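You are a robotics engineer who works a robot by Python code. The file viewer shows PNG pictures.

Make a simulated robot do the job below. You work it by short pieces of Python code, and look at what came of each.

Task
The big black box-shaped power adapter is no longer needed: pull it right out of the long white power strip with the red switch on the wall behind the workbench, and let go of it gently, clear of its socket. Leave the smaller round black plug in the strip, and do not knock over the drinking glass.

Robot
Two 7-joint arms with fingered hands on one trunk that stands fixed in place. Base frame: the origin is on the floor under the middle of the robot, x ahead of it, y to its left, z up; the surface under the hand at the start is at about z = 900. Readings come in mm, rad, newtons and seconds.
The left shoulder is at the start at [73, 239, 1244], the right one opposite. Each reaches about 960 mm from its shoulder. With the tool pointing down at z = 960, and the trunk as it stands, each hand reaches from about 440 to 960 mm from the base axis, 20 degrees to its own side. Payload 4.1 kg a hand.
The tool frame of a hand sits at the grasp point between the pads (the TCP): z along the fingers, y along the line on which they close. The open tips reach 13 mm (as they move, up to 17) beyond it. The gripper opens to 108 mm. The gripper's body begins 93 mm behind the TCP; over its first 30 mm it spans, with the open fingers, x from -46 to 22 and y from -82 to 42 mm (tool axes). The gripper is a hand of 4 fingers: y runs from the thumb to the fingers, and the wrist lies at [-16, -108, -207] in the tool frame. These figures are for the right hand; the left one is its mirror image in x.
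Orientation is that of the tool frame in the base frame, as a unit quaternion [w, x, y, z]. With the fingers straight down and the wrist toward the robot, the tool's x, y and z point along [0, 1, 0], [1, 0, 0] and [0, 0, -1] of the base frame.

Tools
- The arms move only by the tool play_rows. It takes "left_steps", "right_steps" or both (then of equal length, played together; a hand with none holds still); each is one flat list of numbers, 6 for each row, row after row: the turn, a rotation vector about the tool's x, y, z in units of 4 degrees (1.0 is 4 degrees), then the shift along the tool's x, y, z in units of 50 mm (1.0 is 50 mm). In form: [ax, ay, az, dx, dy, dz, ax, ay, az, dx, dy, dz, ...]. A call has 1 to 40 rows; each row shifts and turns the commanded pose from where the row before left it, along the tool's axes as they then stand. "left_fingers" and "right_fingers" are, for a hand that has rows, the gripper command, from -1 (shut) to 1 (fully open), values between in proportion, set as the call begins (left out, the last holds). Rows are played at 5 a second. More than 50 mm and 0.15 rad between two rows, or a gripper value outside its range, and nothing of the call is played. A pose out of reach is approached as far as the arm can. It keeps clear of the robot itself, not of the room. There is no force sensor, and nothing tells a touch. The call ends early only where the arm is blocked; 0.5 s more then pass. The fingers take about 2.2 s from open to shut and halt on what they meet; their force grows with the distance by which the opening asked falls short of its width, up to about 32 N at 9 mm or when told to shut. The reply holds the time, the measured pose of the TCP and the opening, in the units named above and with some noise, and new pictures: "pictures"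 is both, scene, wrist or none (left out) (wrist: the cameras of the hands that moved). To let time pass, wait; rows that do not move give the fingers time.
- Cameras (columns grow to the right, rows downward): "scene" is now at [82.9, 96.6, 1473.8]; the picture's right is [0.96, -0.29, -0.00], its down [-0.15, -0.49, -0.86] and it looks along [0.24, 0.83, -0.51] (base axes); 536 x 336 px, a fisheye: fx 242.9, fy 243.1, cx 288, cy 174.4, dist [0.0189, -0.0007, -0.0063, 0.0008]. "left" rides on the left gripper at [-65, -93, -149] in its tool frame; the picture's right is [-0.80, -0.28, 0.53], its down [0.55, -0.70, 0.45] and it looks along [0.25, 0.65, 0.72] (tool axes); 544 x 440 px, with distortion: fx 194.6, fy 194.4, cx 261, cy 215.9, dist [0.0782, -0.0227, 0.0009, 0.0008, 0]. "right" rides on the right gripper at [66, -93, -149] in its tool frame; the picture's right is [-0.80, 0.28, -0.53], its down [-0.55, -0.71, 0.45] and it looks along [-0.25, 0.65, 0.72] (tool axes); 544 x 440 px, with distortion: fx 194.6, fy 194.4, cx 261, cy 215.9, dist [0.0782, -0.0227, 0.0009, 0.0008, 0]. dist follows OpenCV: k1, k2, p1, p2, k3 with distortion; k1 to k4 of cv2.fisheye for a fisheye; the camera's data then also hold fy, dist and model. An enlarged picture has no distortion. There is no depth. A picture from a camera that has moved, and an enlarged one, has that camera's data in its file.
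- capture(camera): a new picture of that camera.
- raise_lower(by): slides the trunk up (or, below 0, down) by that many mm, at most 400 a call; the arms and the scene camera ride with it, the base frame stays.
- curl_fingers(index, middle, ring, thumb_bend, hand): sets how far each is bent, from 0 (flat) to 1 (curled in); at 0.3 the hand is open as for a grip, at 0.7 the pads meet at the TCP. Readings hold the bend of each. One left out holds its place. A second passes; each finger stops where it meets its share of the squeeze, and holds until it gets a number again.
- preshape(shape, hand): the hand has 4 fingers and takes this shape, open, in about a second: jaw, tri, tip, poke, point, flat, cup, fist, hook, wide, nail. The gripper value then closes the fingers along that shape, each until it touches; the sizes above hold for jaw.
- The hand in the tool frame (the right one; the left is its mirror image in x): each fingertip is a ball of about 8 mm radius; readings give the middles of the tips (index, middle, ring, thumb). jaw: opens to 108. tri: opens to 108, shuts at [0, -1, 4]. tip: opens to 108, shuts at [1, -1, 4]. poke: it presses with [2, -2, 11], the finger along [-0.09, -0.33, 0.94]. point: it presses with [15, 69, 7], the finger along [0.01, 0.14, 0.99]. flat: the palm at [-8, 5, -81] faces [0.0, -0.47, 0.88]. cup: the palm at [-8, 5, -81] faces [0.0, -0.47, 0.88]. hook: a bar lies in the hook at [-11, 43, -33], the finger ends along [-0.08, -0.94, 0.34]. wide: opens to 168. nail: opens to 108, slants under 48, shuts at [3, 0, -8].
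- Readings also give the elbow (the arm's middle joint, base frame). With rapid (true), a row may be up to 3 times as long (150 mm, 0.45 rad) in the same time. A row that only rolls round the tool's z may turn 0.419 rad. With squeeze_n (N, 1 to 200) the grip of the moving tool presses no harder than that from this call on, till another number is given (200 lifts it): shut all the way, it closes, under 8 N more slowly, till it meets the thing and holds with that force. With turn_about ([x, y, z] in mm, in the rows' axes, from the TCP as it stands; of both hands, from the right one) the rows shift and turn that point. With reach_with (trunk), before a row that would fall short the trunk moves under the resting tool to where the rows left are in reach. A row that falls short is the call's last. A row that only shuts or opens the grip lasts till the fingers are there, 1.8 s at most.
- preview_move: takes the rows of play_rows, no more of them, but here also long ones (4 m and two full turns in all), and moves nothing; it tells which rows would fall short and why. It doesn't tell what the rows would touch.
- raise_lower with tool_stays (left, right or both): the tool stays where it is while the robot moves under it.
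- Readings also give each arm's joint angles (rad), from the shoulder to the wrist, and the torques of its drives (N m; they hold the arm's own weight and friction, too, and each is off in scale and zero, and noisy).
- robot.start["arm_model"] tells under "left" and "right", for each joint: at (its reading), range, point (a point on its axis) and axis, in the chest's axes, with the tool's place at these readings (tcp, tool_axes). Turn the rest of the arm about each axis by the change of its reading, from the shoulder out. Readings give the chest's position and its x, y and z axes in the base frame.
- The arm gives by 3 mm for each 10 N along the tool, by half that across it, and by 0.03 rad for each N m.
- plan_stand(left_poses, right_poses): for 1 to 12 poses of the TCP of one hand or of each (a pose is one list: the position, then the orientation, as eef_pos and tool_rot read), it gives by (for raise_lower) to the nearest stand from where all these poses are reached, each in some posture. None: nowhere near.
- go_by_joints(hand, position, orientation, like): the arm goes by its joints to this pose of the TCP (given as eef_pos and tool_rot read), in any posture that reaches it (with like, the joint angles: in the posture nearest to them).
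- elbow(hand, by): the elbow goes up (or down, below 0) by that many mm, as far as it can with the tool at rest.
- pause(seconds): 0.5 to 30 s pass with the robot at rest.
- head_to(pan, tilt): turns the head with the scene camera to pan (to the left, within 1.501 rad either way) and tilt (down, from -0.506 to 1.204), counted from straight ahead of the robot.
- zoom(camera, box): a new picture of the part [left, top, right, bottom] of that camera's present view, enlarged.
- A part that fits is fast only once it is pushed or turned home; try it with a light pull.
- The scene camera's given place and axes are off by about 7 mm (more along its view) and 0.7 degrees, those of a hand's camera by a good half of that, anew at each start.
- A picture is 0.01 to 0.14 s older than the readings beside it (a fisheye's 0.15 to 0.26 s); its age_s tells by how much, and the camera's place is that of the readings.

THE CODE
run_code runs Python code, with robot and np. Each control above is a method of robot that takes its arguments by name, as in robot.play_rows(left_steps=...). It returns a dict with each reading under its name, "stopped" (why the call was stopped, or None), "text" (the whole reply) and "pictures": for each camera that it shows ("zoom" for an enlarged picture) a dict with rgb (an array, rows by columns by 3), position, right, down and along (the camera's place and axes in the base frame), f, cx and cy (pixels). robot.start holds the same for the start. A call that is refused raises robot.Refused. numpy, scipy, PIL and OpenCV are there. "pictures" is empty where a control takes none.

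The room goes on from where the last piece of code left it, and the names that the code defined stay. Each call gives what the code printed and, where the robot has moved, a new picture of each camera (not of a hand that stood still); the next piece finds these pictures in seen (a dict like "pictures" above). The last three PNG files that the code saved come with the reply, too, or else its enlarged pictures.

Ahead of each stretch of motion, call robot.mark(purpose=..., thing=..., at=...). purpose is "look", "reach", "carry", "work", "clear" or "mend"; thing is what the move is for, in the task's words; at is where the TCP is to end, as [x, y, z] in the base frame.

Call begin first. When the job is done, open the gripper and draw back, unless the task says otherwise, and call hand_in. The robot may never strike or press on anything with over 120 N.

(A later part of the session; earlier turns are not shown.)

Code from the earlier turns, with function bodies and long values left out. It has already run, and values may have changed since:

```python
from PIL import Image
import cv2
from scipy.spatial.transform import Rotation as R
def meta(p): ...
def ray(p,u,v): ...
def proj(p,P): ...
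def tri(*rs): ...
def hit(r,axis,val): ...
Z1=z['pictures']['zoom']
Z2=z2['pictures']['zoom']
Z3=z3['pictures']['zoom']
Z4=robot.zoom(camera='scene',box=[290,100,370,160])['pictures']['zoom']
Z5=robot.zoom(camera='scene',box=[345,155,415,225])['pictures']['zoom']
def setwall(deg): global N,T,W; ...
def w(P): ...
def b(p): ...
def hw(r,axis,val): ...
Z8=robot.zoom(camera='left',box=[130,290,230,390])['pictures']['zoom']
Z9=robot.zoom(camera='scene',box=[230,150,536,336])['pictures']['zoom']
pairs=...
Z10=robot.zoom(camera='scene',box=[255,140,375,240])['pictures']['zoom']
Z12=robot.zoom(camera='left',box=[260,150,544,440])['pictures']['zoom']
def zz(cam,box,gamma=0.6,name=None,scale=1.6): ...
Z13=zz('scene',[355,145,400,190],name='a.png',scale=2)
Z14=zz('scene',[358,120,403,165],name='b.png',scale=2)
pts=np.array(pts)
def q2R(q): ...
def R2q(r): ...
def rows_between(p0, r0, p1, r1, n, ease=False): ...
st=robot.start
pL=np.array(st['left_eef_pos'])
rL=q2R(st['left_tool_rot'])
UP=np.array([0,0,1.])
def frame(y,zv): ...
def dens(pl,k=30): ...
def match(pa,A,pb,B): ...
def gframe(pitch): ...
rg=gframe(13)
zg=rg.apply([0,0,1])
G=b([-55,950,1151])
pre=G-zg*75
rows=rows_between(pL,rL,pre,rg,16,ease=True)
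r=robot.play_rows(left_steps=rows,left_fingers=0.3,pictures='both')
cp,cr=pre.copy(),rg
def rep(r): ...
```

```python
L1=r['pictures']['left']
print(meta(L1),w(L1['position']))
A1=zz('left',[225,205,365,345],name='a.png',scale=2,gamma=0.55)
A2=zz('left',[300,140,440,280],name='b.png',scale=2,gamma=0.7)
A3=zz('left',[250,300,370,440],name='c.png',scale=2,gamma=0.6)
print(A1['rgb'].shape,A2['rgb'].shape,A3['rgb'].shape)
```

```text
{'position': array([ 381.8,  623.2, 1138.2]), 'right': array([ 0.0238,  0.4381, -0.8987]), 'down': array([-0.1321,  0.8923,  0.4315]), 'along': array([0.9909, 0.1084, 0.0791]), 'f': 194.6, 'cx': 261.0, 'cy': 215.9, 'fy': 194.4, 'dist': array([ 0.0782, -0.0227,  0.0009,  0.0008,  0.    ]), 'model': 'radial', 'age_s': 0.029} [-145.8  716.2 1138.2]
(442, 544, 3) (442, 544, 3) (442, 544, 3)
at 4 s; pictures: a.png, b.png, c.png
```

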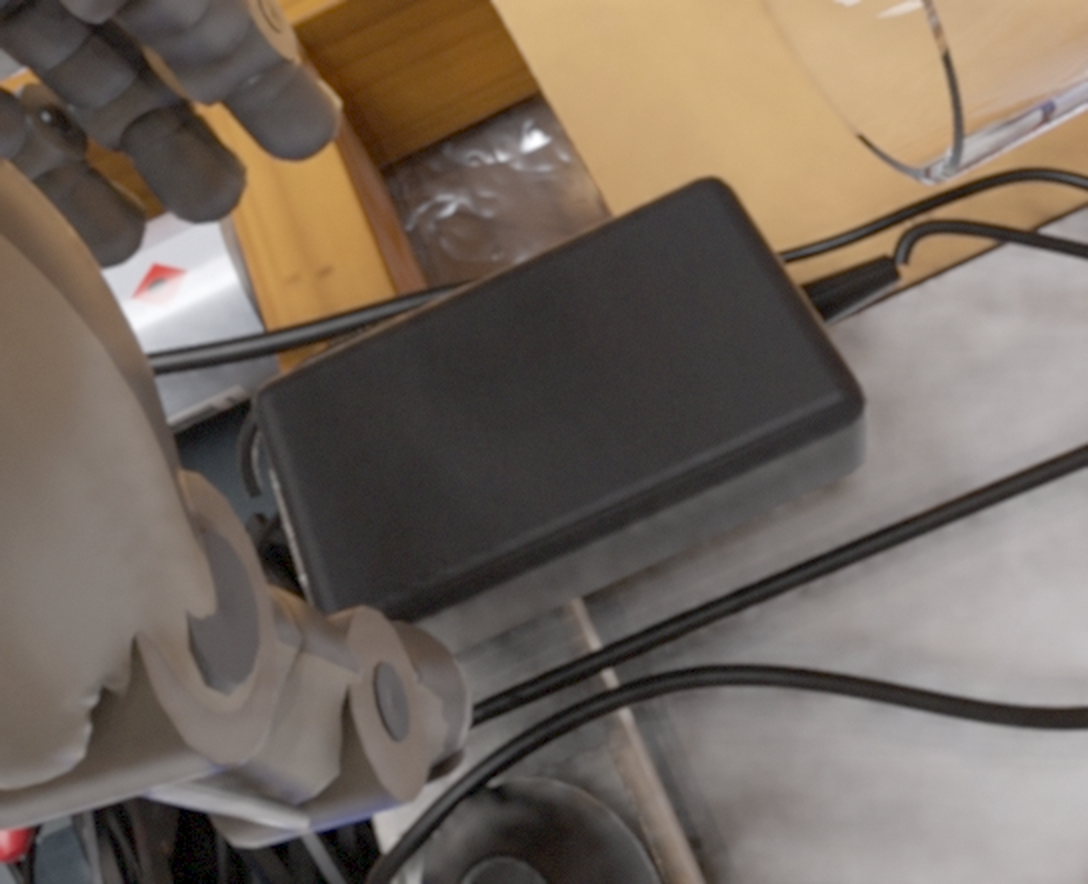

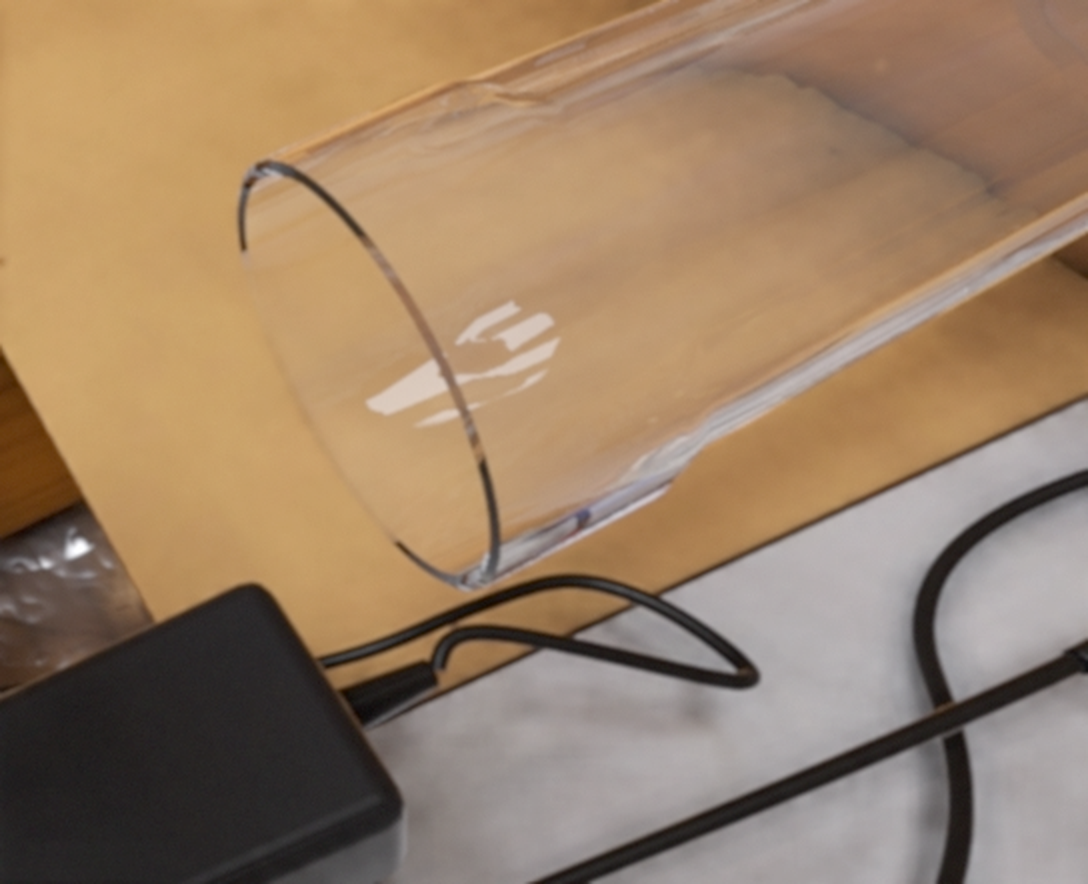

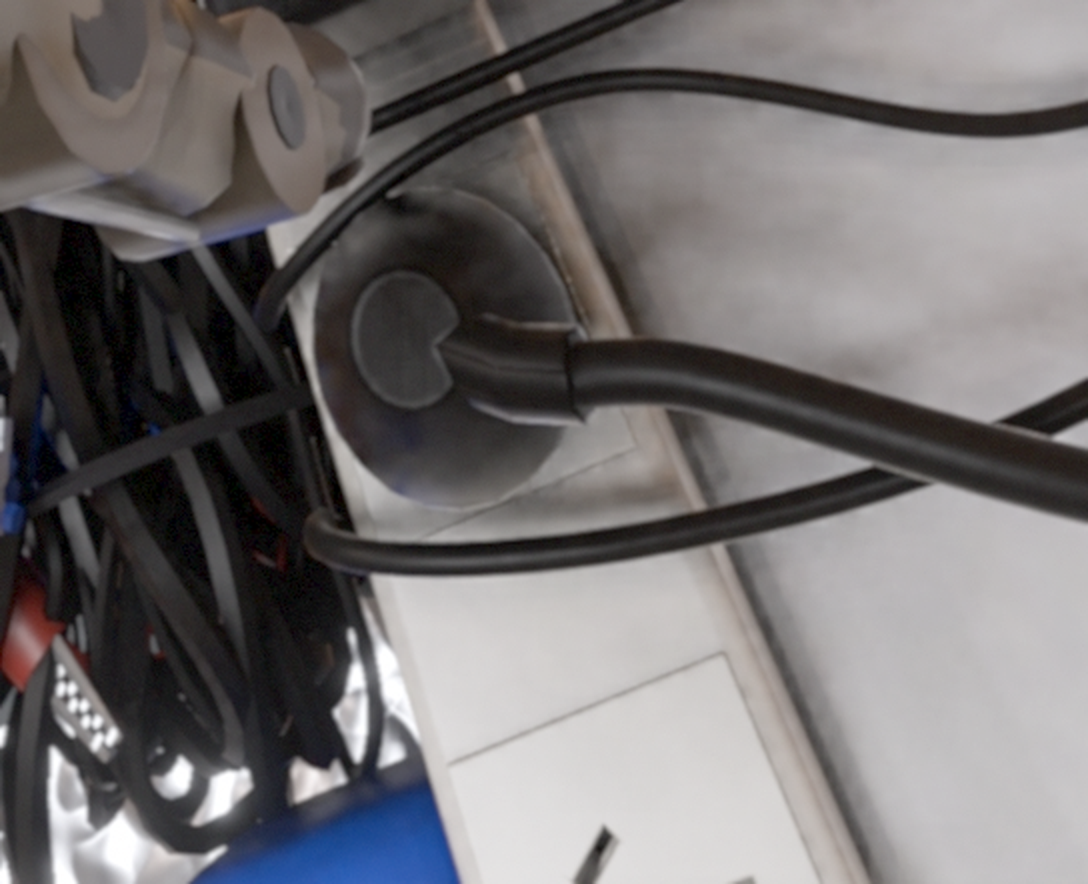

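```python
from scipy.optimize import least_squares
A4=zz('left',[430,150,544,290],name='a.png',scale=2,gamma=0.8)
h=lambda u,v:(u/2,v/2)
obs={
'aTR':[('S',Z14,h(630,455)),('L1',A1,h(258,398))],
'aBR':[('S',Z14,h(543,872)),('L1',A1,h(716,176))],
'aBL':[('S',Z14,h(304,822)),('L1',A1,h(864,398))],
'relief':[('S',Z14,h(415,908)),('L1',A1,h(897,266))],
'cap':[('S',Z14,h(162,428)),('L1',A3,h(408,340))],
'prelief':[('S',Z14,h(95,515)),('L1',A3,h(578,375))],
's2TR':[('S',Z4,(407,242)),('L0',Z8,(203,156)),('L1',A3,h(450,765))],
's2BR':[('S',Z4,(399,307)),('L0',Z8,(274,161)),('L1',A3,h(724,653))],
's2R':[('S',Z4,(380,264)),('L0',Z8,(219,188)),('L1',A3,h(595,855))],
'kink':[('S',Z13,h(370,602)),('L1',A2,h(752,682))],
'anchor':[('S',Z14,h(660,318)),('L1',A1,h(256,494))],
}
for k in ('s1E','s1L','s1R','s2E','s2L','s2TL'):
    obs[k]=[('S',Z4,pairs[k][0]),('L0',Z8,pairs[k][1])]
for k,o in obs.items():
    P,e=tri(*[ray(p,*uv) for _,p,uv in o]);print(k,w(P),e)
```

```text
aTR [ -32.8  919.4 1192.9] [1.7, 1.7]
aBR [ -30.3  922.5 1101.5] [0.3, 0.3]
aBL [ -77.2  922.9 1101.3] [0.7, 0.7]
relief [ -53.5  936.7 1080.9] [0.1, 0.1]
cap [-120.4  925.8 1180.9] [1.5, 1.5]
prelief [-130.7  923.9 1161. ] [1.7, 1.7]
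s2TR [-163.9  964.2 1201. ] [5.4, 4.9, 1.1]
s2BR [-163.7  965.4 1161.1] [4.7, 4.7, 0.8]
s2R [-176.8  963.6 1186. ] [4.9, 4.8, 1.1]
kink [ -71.8  954.6 1032.4] [0.4, 0.4]
anchor [ -34.   953.9 1208.6] [1.2, 1.2]
s1E [-247.3  969.5 1169.9] [5.5, 5.5]
s1L [-254.8  970.3 1183.9] [5.4, 5.4]
s1R [-240.9  970.5 1183.3] [5.3, 5.3]
s2E [-186.8  973.2 1166.8] [4.5, 4.5]
s2L [-193.4  973.3 1181.1] [4.9, 4.9]
s2TL [-206.3  972.2 1196.2] [4.7, 4.7]
at 4 s; pictures: a.png
```

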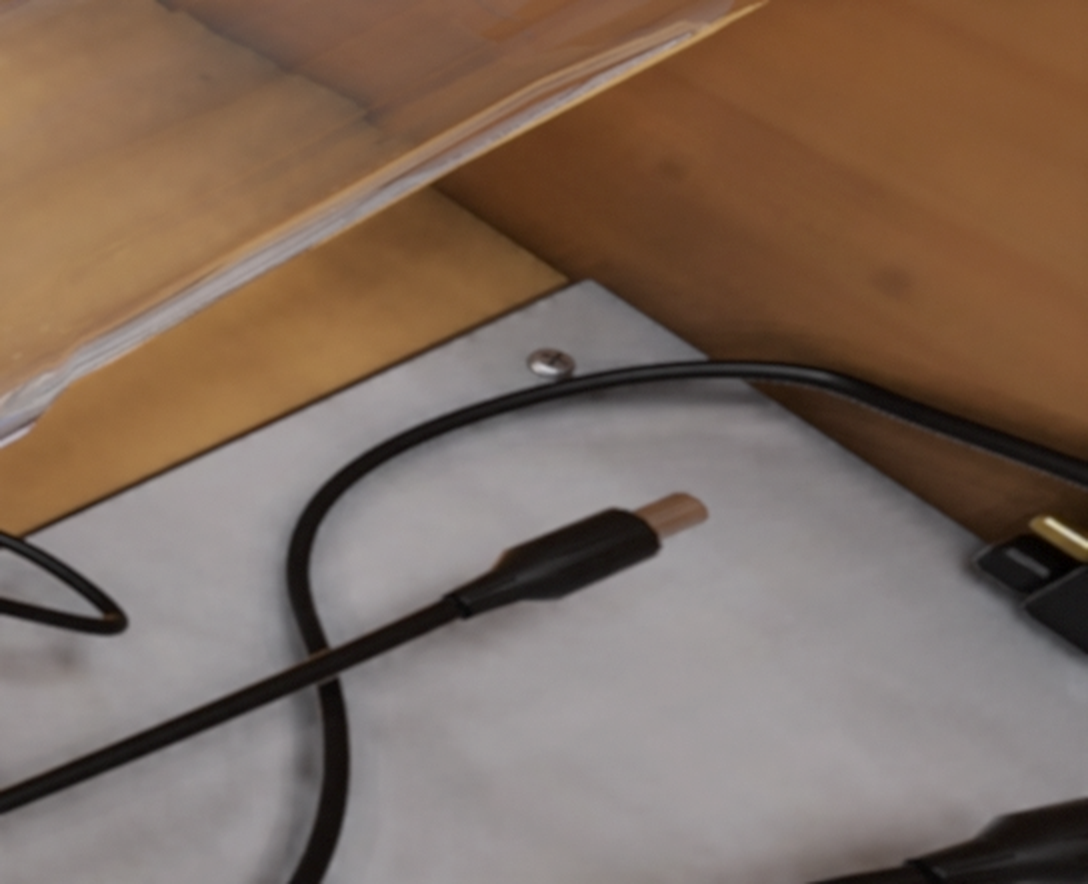

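```python
def tips(r):
    p=np.array(r['left_eef_pos']);rr=q2R(r['left_tool_rot'])
    return np.array([p+rr.apply(x) for x in r['left_fingertips']])
def overlay(p,pts,name,rad=8,gamma=0.55,scale=2,lines=None):
    im=(255*(p['rgb']/255.)**gamma).astype(np.uint8)
    im=cv2.resize(im,None,fx=scale,fy=scale,interpolation=cv2.INTER_CUBIC)
    for P in pts:
        u,v=(proj(p,P)[0]+0.5)*scale-0.5;d=(np.array(P)-p['position'])@p['along']
        cv2.circle(im,(int(round(u)),int(round(v))),max(2,int(rad*p['f']/d*scale)),(0,255,0),1)
    for (P,Q) in (lines or []):
        a=(proj(p,P)[0]+0.5)*scale-0.5;c=(proj(p,Q)[0]+0.5)*scale-0.5
        cv2.line(im,tuple(int(round(x)) for x in a),tuple(int(round(x)) for x in c),(255,0,0),1)
    Image.fromarray(im).save(name)
r1=r
overlay(A1,tips(r1),'a.png')
overlay(Z2,tips(robot.start),'b.png')
overlay(Z12,tips(robot.start),'c.png')
print(proj(A1,tips(r1))*2,proj(Z2,tips(robot.start))*2,proj(Z12,tips(robot.start))*2)
```

```text
[[325.52392073 101.58334044]
 [239.00368285 157.66404824]
 [146.3476715  198.30906596]
 [428.57925547 646.27868085]] [[1076.91220362  170.9450014 ]
 [1003.37166113  152.35577975]
 [ 937.53709847  107.89479248]
 [ 462.08144002  193.3979753 ]] [[193.82893587 178.36045106]
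 [157.68833163 204.48025019]
 [113.36486139 225.488999  ]
 [272.67543115 547.13578212]]
at 4 s; pictures: a.png, b.png, c.png
```

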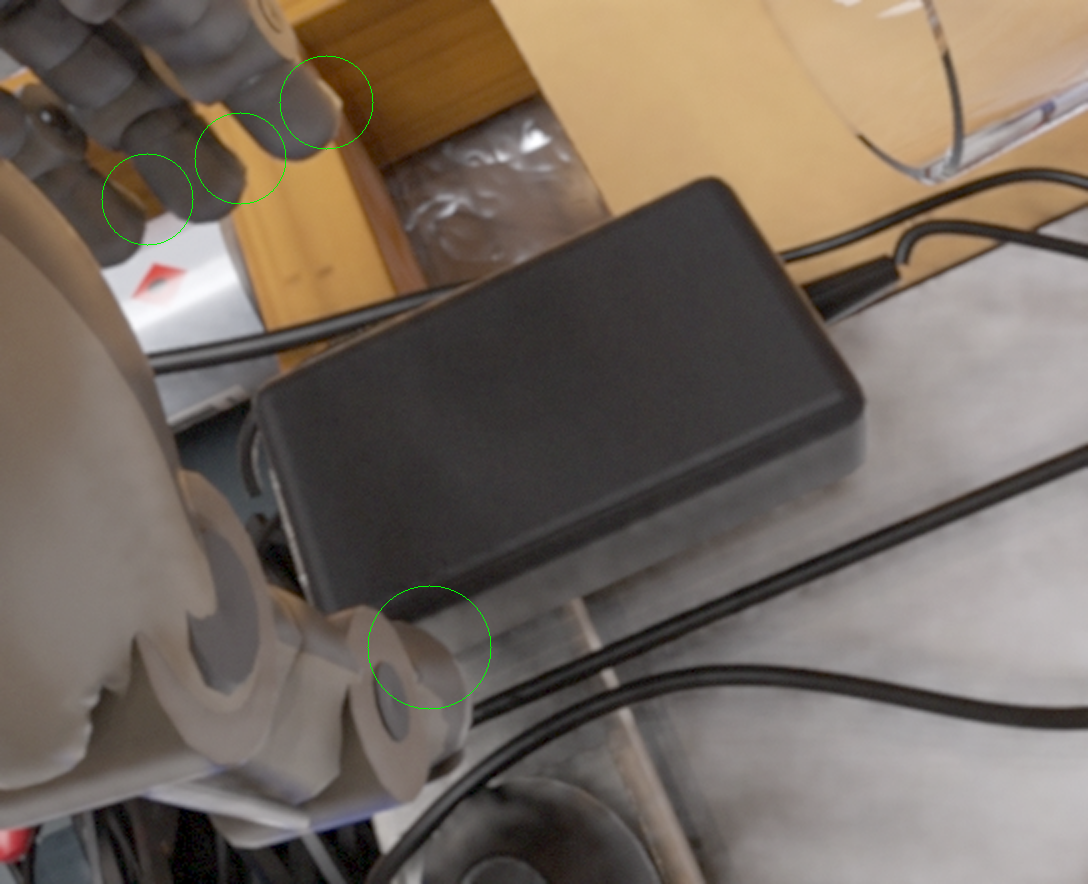

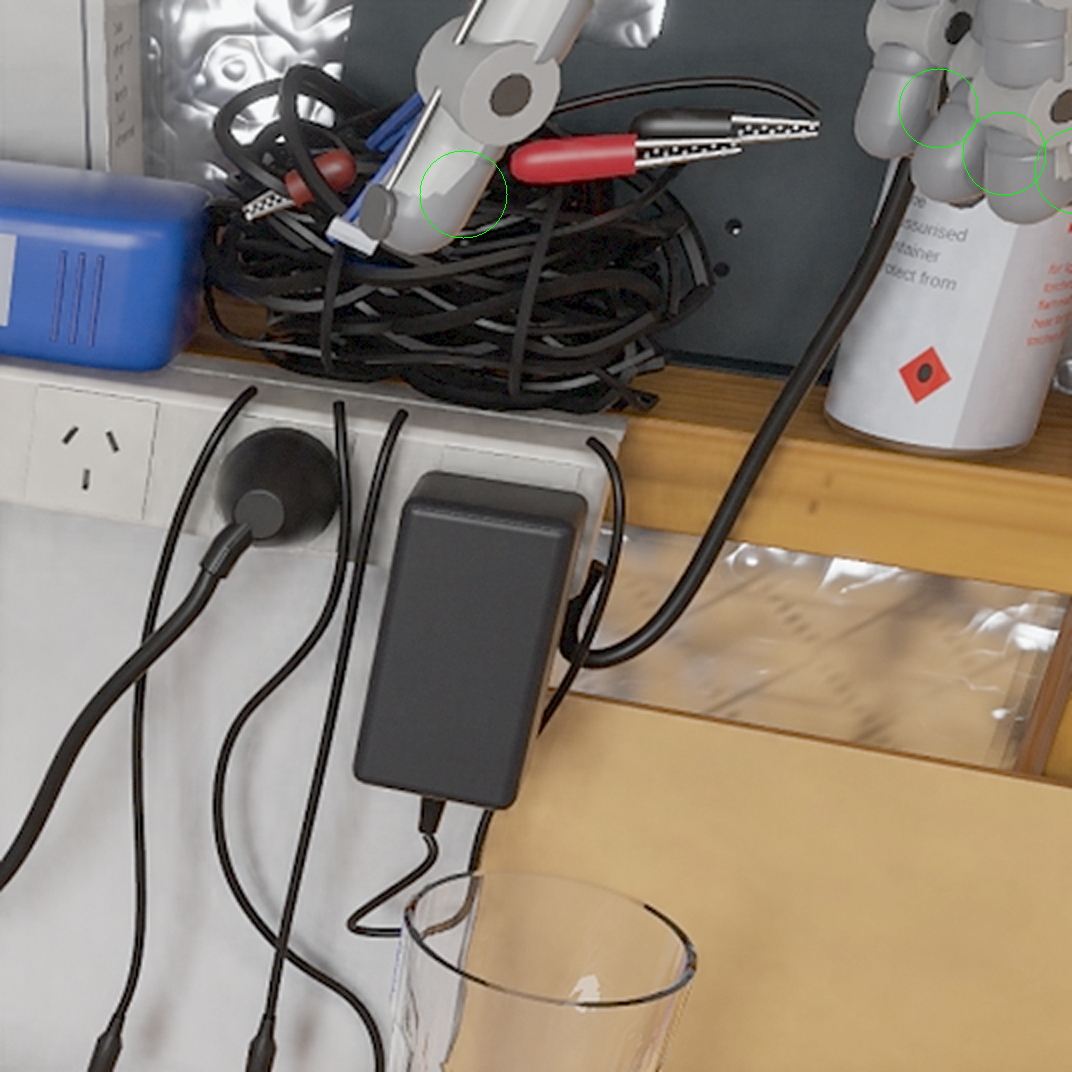

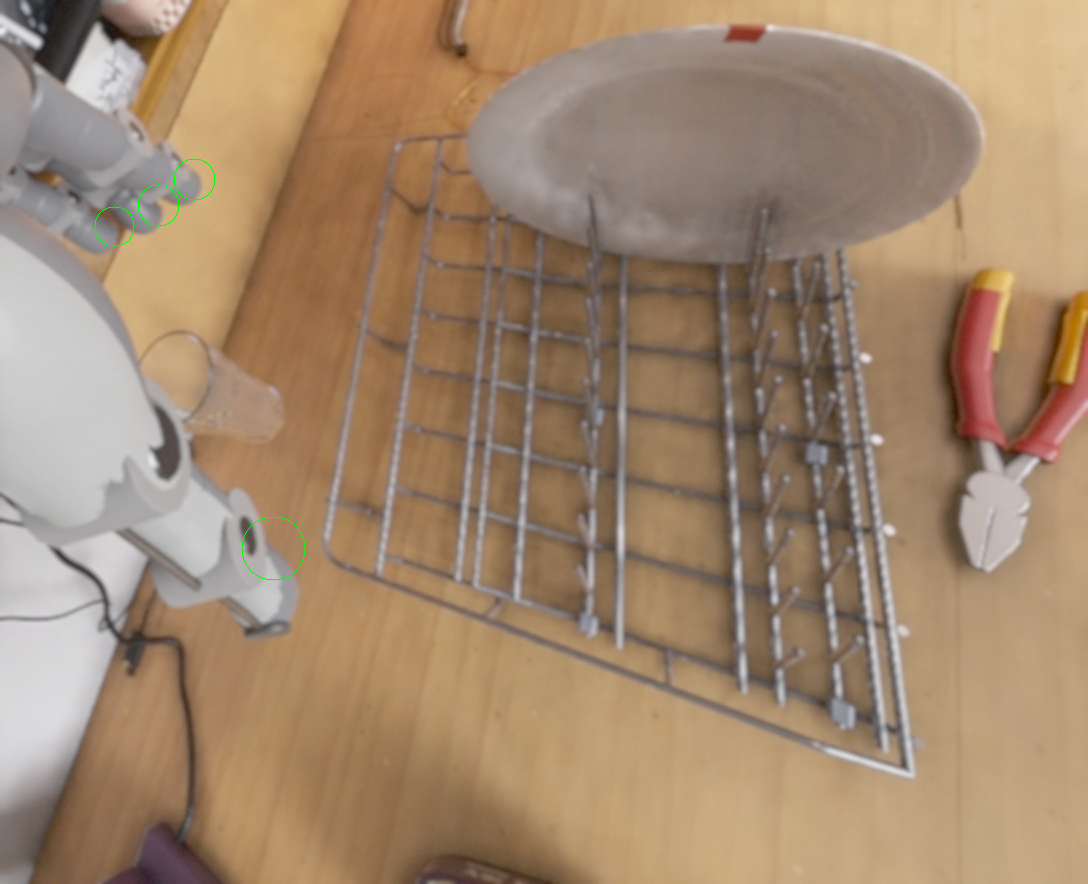

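```python
obs['diamond']=[('S',Z2,h(924,374)),('L1',A1,h(158,283))]
obs['screw']=[('S',Z13,h(398,954)),('L1',A4,h(551,363))]
obs['usb']=[('S',Z13,h(222,866)),('L1',A4,h(697,504))]
obs['plate_mark']=[('S',Z9,(290,132)),('L0',Z12,h(746,34))]
obs['plier_tip']=[('S',Z9,(140,221)),('L0',Z12,h(985,570))]
obs['plier_y']=[('S',Z9,(240,279)),('L0',Z12,h(995,271))]
obs['rackfoot']=[('S',Z10,(450,433)),('L0',Z12,h(375,512))]
known=[('L1',A1,h(288,112),tips(r1)[0],1.0),('L1',A1,h(198,172),tips(r1)[1],1.0),('L1',A1,h(100,218),tips(r1)[2],1.0),
 ('S',Z2,h(1026,180),tips(robot.start)[0],1.2),('S',Z2,h(950,165),tips(robot.start)[1],1.2),('S',Z2,h(890,123),tips(robot.start)[2],1.2),('S',Z2,h(422,212),tips(robot.start)[3],3)]
def corr(p,x):
    # x: 3 shift (cam axes), 3 rot (cam axes)
    Rc=np.stack([p['right'],p['down'],p['along']],1)
    Rn=Rc@R.from_rotvec(x[3:6]).as_matrix()
    q=dict(p);q['position']=p['position']+Rc@x[:3];q['right'],q['down'],q['along']=Rn.T
    return q
def solve(obs,known,verbose=True):
    keys=list(obs)
    P0=np.array([tri(*[ray(p,*uv) for _,p,uv in obs[k]])[0] for k in keys])
    def cam(c,p,x): return corr(p,x[:6] if c=='S' else x[6:12])
    def res(x):
        out=list(x[:3]/np.array([5,5,7]))+list(x[3:6]/np.radians(0.5))+list(x[6:9]/3.5)+list(x[9:12]/np.radians(0.35))
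        for i,k in enumerate(keys):
            P=x[12+3*i:15+3*i]
            for c,p,uv in obs[k]:
                q=cam(c,p,x);o,d=ray(q,*uv);dist=np.linalg.norm(P-o)
                e=np.cross((P-o),d); out+=list(e/(0.5+dist*(0.0008 if c=='S' else 0.002)))
        for c,p,uv,P,s in known:
            o,d=ray(cam(c,p,x),*uv);out+=list(np.cross(P-o,d)/s)
        return np.array(out)
    s=least_squares(res,np.concatenate([np.zeros(12),P0.ravel()]),loss='soft_l1',x_scale='jac')
    x=s.x;C=np.linalg.inv(s.jac.T@s.jac)
    print('cost',s.cost,'S',x[:3].round(1),np.degrees(x[3:6]).round(2),'L',x[6:9].round(1),np.degrees(x[9:12]).round(2))
    out={}
    for i,k in enumerate(keys):
        P=x[12+3*i:15+3*i];out[k]=P
        sd=np.sqrt(np.diag(W@C[12+3*i:15+3*i,12+3*i:15+3*i]@W.T))
        if verbose: print(k,w(P),sd.round(1),[round(float(np.linalg.norm(np.cross(P-ray(cam(c,p,x),*uv)[0],ray(cam(c,p,x),*uv)[1]))),1) for c,p,uv in obs[k]])
    for c,p,uv,P,s_ in known:
        o,d=ray(cam(c,p,x),*uv);print(c,np.linalg.norm(np.cross(P-o,d)).round(1),end='; ')
    return x[:6],x[6:12],out
xS,xL,PT=solve(obs,known)
```

```text
cost 9.365213099048894 S [  1.2   0.2 -19.3] [-0.2  -0.29  0.22] L [ 5.6 -0.5  5.8] [0.47 0.19 0.15]
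aTR [ -27.6  928.4 1188.4] [2.  2.7 1.2] [1.0, 0.6]
aBR [ -25.8  929.6 1095.2] [2.2 3.2 1.6] [0.2, 0.1]
aBL [ -73.6  928.2 1095.5] [2.2 4.2 1.9] [1.4, 0.7]
relief [ -49.8  942.7 1074.7] [2.3 3.9 1.9] [0.0, 0.0]
cap [-117.3  934.4 1176.4] [2.3 3.1 1.3] [0.1, 0.0]
prelief [-128.   931.7 1156.3] [2.3 3.5 1.4] [0.4, 0.2]
s2TR [-159.   966.9 1195.8] [2.7 2.5 1.4] [0.3, 0.3, 0.1]
s2BR [-158.7  967.1 1156.1] [2.7 2.9 1.6] [0.6, 0.6, 0.2]
s2R [-171.8  965.8 1180.9] [2.8 2.6 1.5] [0.3, 0.4, 0.4]
kink [ -68.8  958.7 1026.4] [2.5 5.2 2.8] [0.0, 0.0]
anchor [ -28.5  963.7 1204.3] [2.  2.6 1.2] [0.1, 0.1]
s1E [-241.5  967.7 1167.3] [4.2 6.2 3.5] [0.0, 0.1]
s1L [-249.1  968.6 1181.3] [4.3 6.3 3.4] [0.1, 0.2]
s1R [-234.7  967.8 1181.3] [4.1 6.3 3.4] [0.1, 0.1]
s2E [-179.4  967.1 1166.6] [3.5 6.3 3.5] [0.0, 0.1]
s2L [-186.  967. 1181.] [3.5 6.4 3.4] [0.2, 0.2]
s2TL [-198.9  966.1 1196. ] [3.7 6.4 3.3] [0.2, 0.3]
diamond [  55.9  998.8 1226. ] [2.1 2.6 1.2] [0.1, 0.1]
screw [-48.8 984.  919.4] [2.9 6.  4.1] [0.2, 0.2]
usb [-89.4 948.7 954. ] [2.6 6.5 4.3] [0.3, 0.2]
plate_mark [ 245.9  549.  1164.6] [3.2 3.1 3.1] [0.7, 1.6]
plier_tip [ 46.4 415.7 905.8] [3.  4.8 5.6] [0.1, 0.3]
plier_y [238.4 401.5 901. ] [4.1 4.5 6.1] [0.3, 0.9]
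rackfoot [-54.1 771.2 893. ] [2.8 4.6 5.3] [0.1, 0.3]
L1 0.7; L1 0.4; L1 0.8; S 0.2; S 1.0; S 0.9; S 1.3;
at 4 s; pictures: none, as the robot has not moved
```

```python
cS=lambda p:corr(p,xS);cL=lambda p:corr(p,xL)
for zb in (890,895,900):
    print(zb,'S',[hw(ray(cS(Z1),*uv),2,zb)[:2].tolist() for uv in [(0,355),(264,417),(535,485)]],'L0',[hw(ray(cL(Z3),*uv),2,zb)[:2].tolist() for uv in [(275,440),(433,0)]],hw(ray(cL(Z12),*h(350,0)),2,zb)[:2],'L1',[hw(ray(cL(A4),*h(*uv)),2,zb)[:2].tolist() for uv in [(592,280),(980,540),(435,187)]])
# strip lower edge line from scene: heights at constant n
for uv,p in [((55,252),Z4),((235,281),Z4),((399,309),Z4)]: print(hw(ray(cS(p),*uv),1,966))
def boxlines(t0,t1,n0,n1,z0,z1):
    c=[b([t,n,z]) for t in (t0,t1) for n in (n0,n1) for z in (z0,z1)]
    return [(c[i],c[j]) for i in range(8) for j in range(i) if bin(i^j).count('1')==1]
bl=boxlines(-75.5,-24.5,927,961,1093,1189)
overlay(cL(A1),tips(r1),'a.png',lines=bl)
overlay(cS(Z14),[],'b.png',lines=bl)
print(hw(ray(cL(A1),*h(864,470)),0,-75),hw(ray(cL(A1),*h(575,598)),0,-75))
```

```text
890 S [[-480.8, 981.6], [-44.3, 993.6], [292.7, 993.1]] L0 [[-447.3, 1005.5], [191.2, 992.7]] [585.1 979.4] L1 [[-32.9, 995.5], [-100.3, 997.8], [1.4, 997.1]]
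895 S [[-476.7, 974.3], [-43.9, 986.2], [290.3, 985.7]] L0 [[-443.8, 1001.9], [189.4, 989.2]] [580.1 975.9] L1 [[-35.1, 989.9], [-101.2, 992.1], [-1.6, 991.5]]
900 S [[-472.6, 967.0], [-43.5, 978.8], [287.8, 978.3]] L0 [[-440.3, 998.2], [187.6, 985.6]] [575.1 972.5] L1 [[-37.4, 984.3], [-102.1, 986.5], [-4.6, 985.8]]
[-377.6  966.  1157.6]
[-257.7  966.  1157.1]
[-157.9  966.  1155.7]
[ -75.   955.5 1096.5] [ -75.   955.4 1151.1]
at 4 s; pictures: a.png, b.png
```

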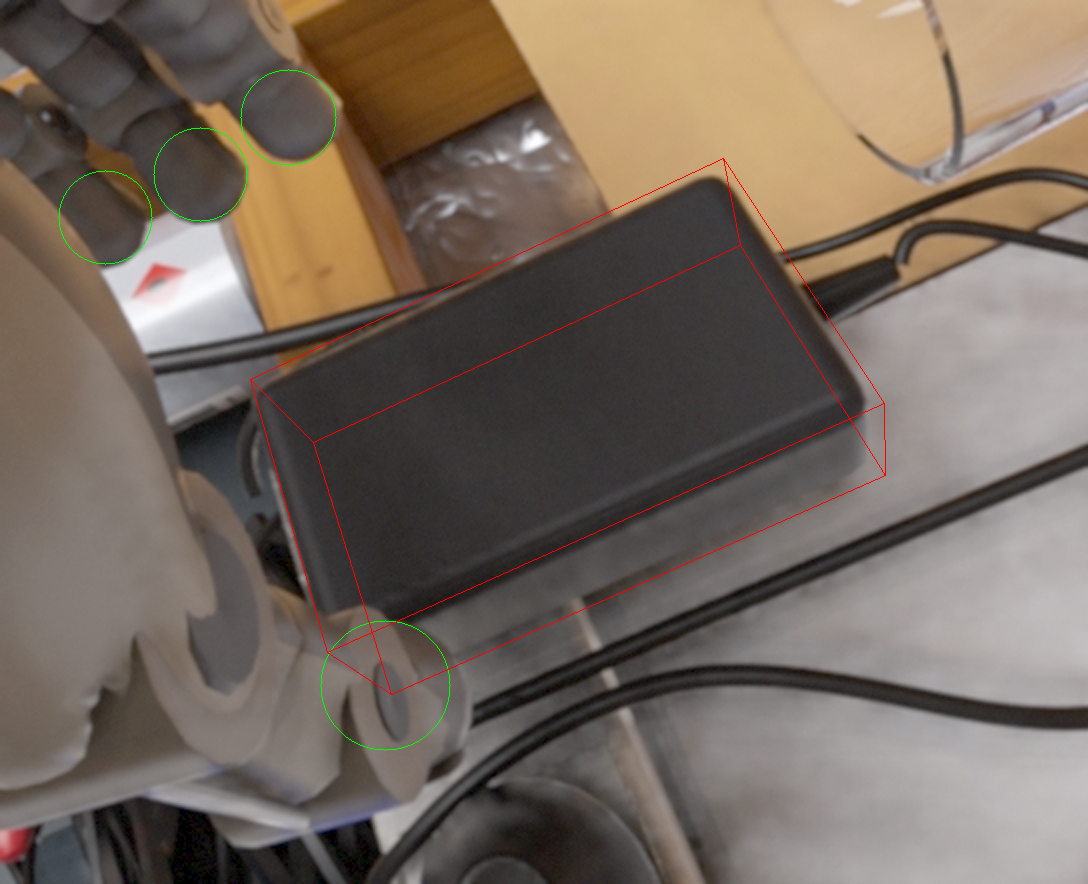

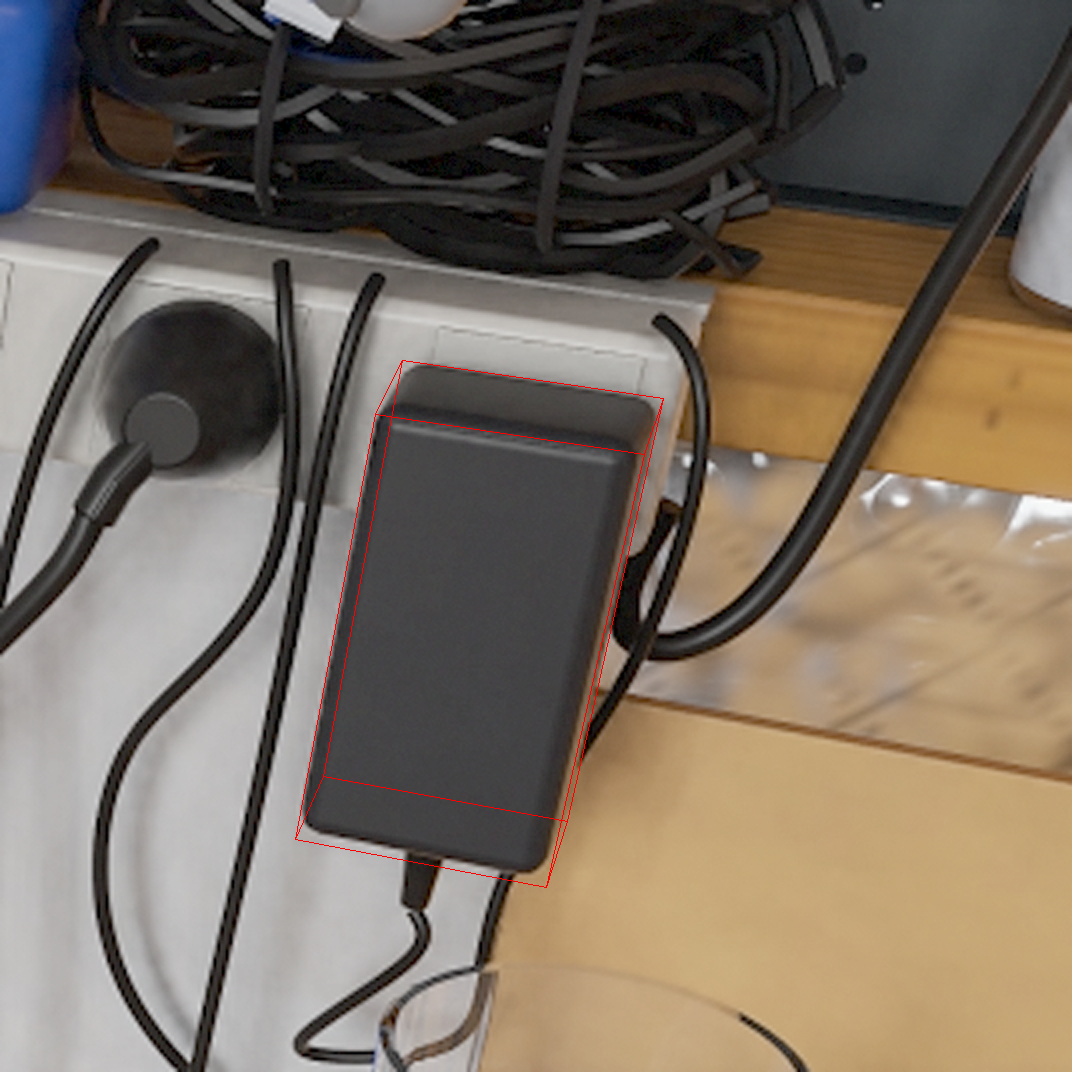

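```python
def move(p,rr=None,n=5,ease=True,**kw):
    global cp,cr
    rr=cr if rr is None else rr
    rows=rows_between(cp,cr,p,rr,n,ease=ease)
    r=robot.play_rows(left_steps=rows,**kw)
    cp,cr=np.array(p,float),rr
    rep(r);return r
rg2=R.from_rotvec([0,0,-np.radians(0.6)])*rg
G=b([-51,937.5,1153])
robot.mark(purpose='reach',thing='big black box-shaped power adapter',at=[float(x) for x in G])
r2=move(G,rg2,n=7,left_fingers=0.17,pictures='both')
B1=zz('left',[205,190,345,330])
overlay(cL(B1),tips(r2),'a.png',lines=boxlines(-75,-25,928,960,1095,1189))
B2=zz('scene',[345,110,415,180],name='b.png',scale=2)
```

```text
t 6.2 tcp [ -50.7  935.2 1154. ] cmd [ -51.   937.5 1153. ] rot err deg [ 0.23 -0.24 -0.  ] width 62.5 stopped None
tips [[-11.7, 937.4, 1145.1], [-11.8, 942.1, 1163.0], [-10.5, 941.4, 1180.7], [-91.5, 938.6, 1157.7]]
q [-0.147, 1.19, 0.328, 1.864, 0.695, -0.52, -0.887] tau [9.02, 19.67, 8.04, 2.79, -1.11, 1.06, 0.25] elbow [-364.   481.  1108.8]
at 6 s; pictures: scene, left, a.png, b.png
```

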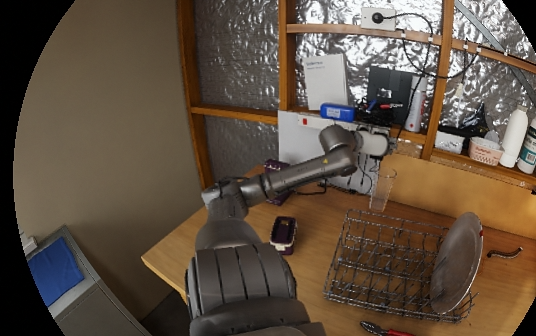

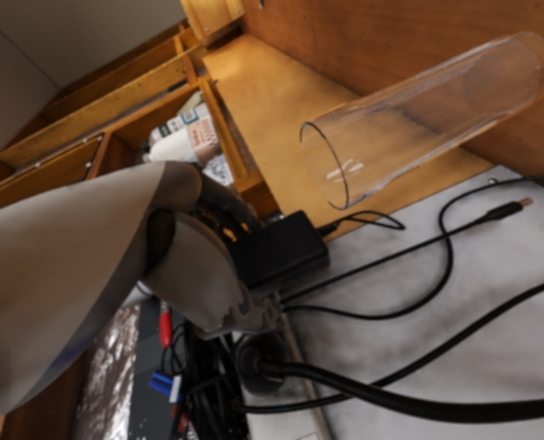

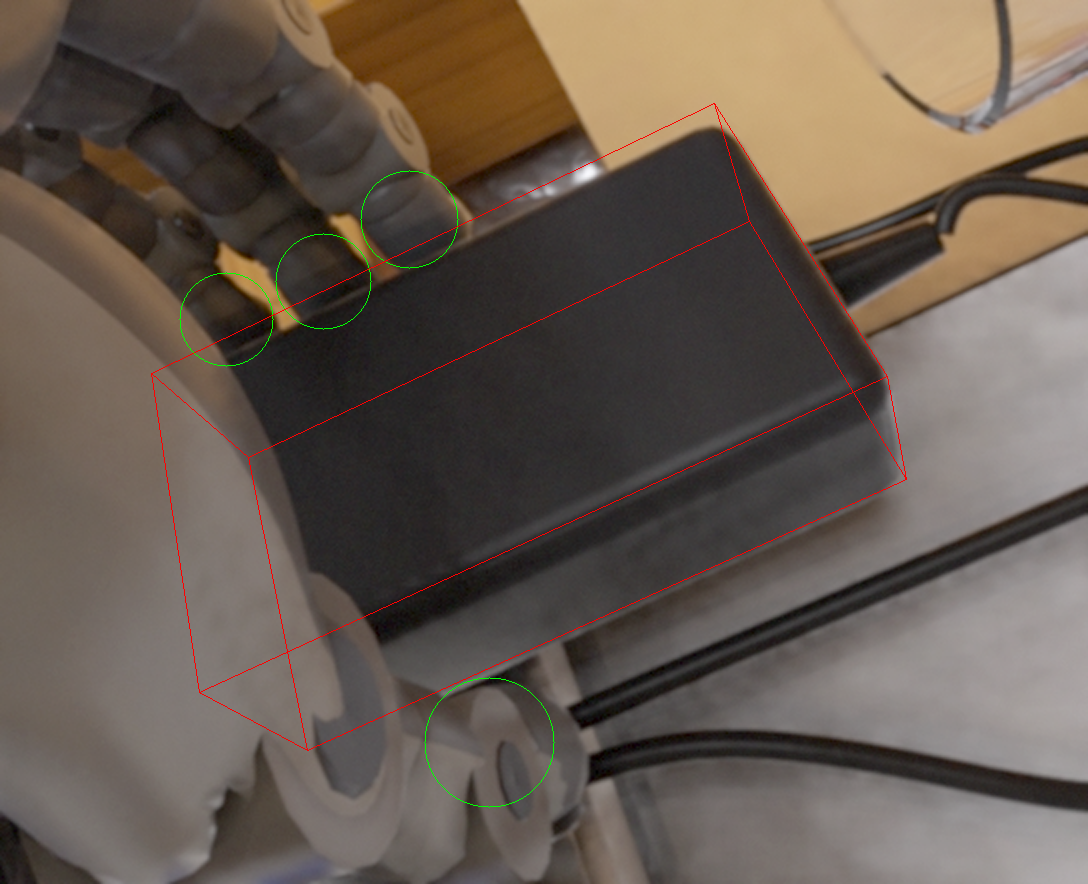

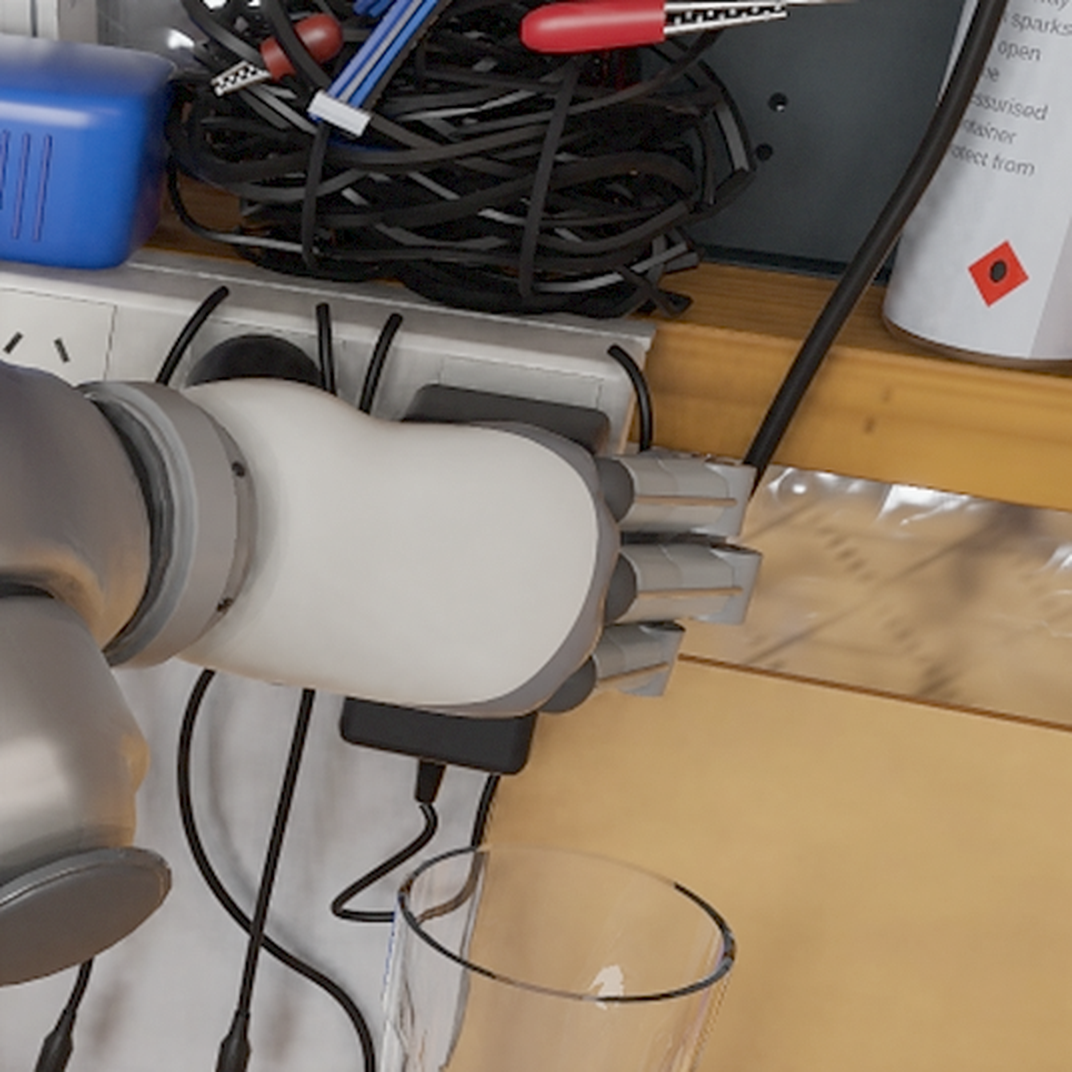

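```python
obs['aBR'].append(('L2',B1,h(714,128)));obs['aBL'].append(('L2',B1,h(886,398)));obs['relief'].append(('L2',B1,h(940,238)))
B3=zz('left',[215,310,345,440],name='a.png',scale=2,gamma=0.55)
B4=zz('left',[400,140,544,270],name='b.png',scale=2,gamma=0.8)
B5=zz('left',[290,100,430,240],name='c.png',scale=2,gamma=0.8)
xS,xL,PT=solve(obs,known)
```

```text
cost 13.546275623968366 S [  0.4   0.8 -21.1] [-0.03 -0.39  0.47] L [ 6.  -1.2  4.1] [0.29 0.19 0.43]
aTR [ -28.3  928.2 1188.6] [1.9 2.5 1.2] [0.7, 0.5]
aBR [ -27.1  930.4 1095.2] [2.1 3.  1.4] [0.4, 0.8, 0.9]
aBL [ -75.7  932.2 1094.9] [2.1 3.7 1.6] [0.7, 2.7, 0.7]
relief [ -51.3  945.1 1074.2] [2.2 3.7 1.7] [0.4, 1.3, 0.9]
cap [-118.4  935.  1177. ] [2.2 3.1 1.4] [0.1, 0.1]
prelief [-129.2  932.6 1156.7] [2.2 3.4 1.5] [0.2, 0.1]
s2TR [-160.4  967.8 1196.7] [2.6 2.4 1.6] [0.4, 0.3, 0.2]
s2BR [-160.3  968.4 1156.6] [2.6 2.9 1.7] [0.7, 0.7, 0.2]
s2R [-173.3  966.8 1181.7] [2.7 2.6 1.7] [0.2, 0.3, 0.3]
kink [ -70.6  958.1 1026.6] [2.3 5.3 2.9] [0.5, 0.3]
anchor [ -29.2  963.6 1204.7] [2.  2.6 1.2] [0.0, 0.0]
s1E [-243.3  968.7 1168.6] [4.1 6.3 3.6] [0.1, 0.2]
s1L [-250.8  969.6 1182.7] [4.2 6.3 3.5] [0.1, 0.1]
s1R [-236.3  968.7 1182.5] [4.  6.3 3.5] [0.0, 0.0]
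s2E [-180.9  968.  1167.5] [3.4 6.3 3.6] [0.0, 0.0]
s2L [-187.4  967.9 1181.9] [3.5 6.4 3.5] [0.2, 0.3]
s2TL [-200.3  967.1 1197.1] [3.6 6.4 3.4] [0.2, 0.3]
diamond [  55.4  998.6 1226.1] [2.  2.6 1.2] [0.0, 0.0]
screw [-51.2 982.9 920.1] [2.7 6.1 4.1] [0.2, 0.1]
usb [-91.6 946.7 955.3] [2.4 6.5 4.4] [0.6, 0.4]
plate_mark [ 244.9  547.4 1163.6] [3.4 2.9 3.1] [0.7, 1.5]
plier_tip [ 43.6 414.2 905.4] [3.4 4.7 5.5] [0.2, 0.5]
plier_y [235.6 399.8 899.9] [4.5 4.3 6.1] [0.2, 0.8]
rackfoot [-56.8 770.8 892.9] [2.7 4.5 5.3] [0.1, 0.2]
L1 0.8; L1 0.4; L1 0.8; S 0.3; S 1.0; S 0.7; S 1.4;
at 6 s; pictures: a.png, b.png, c.png
```

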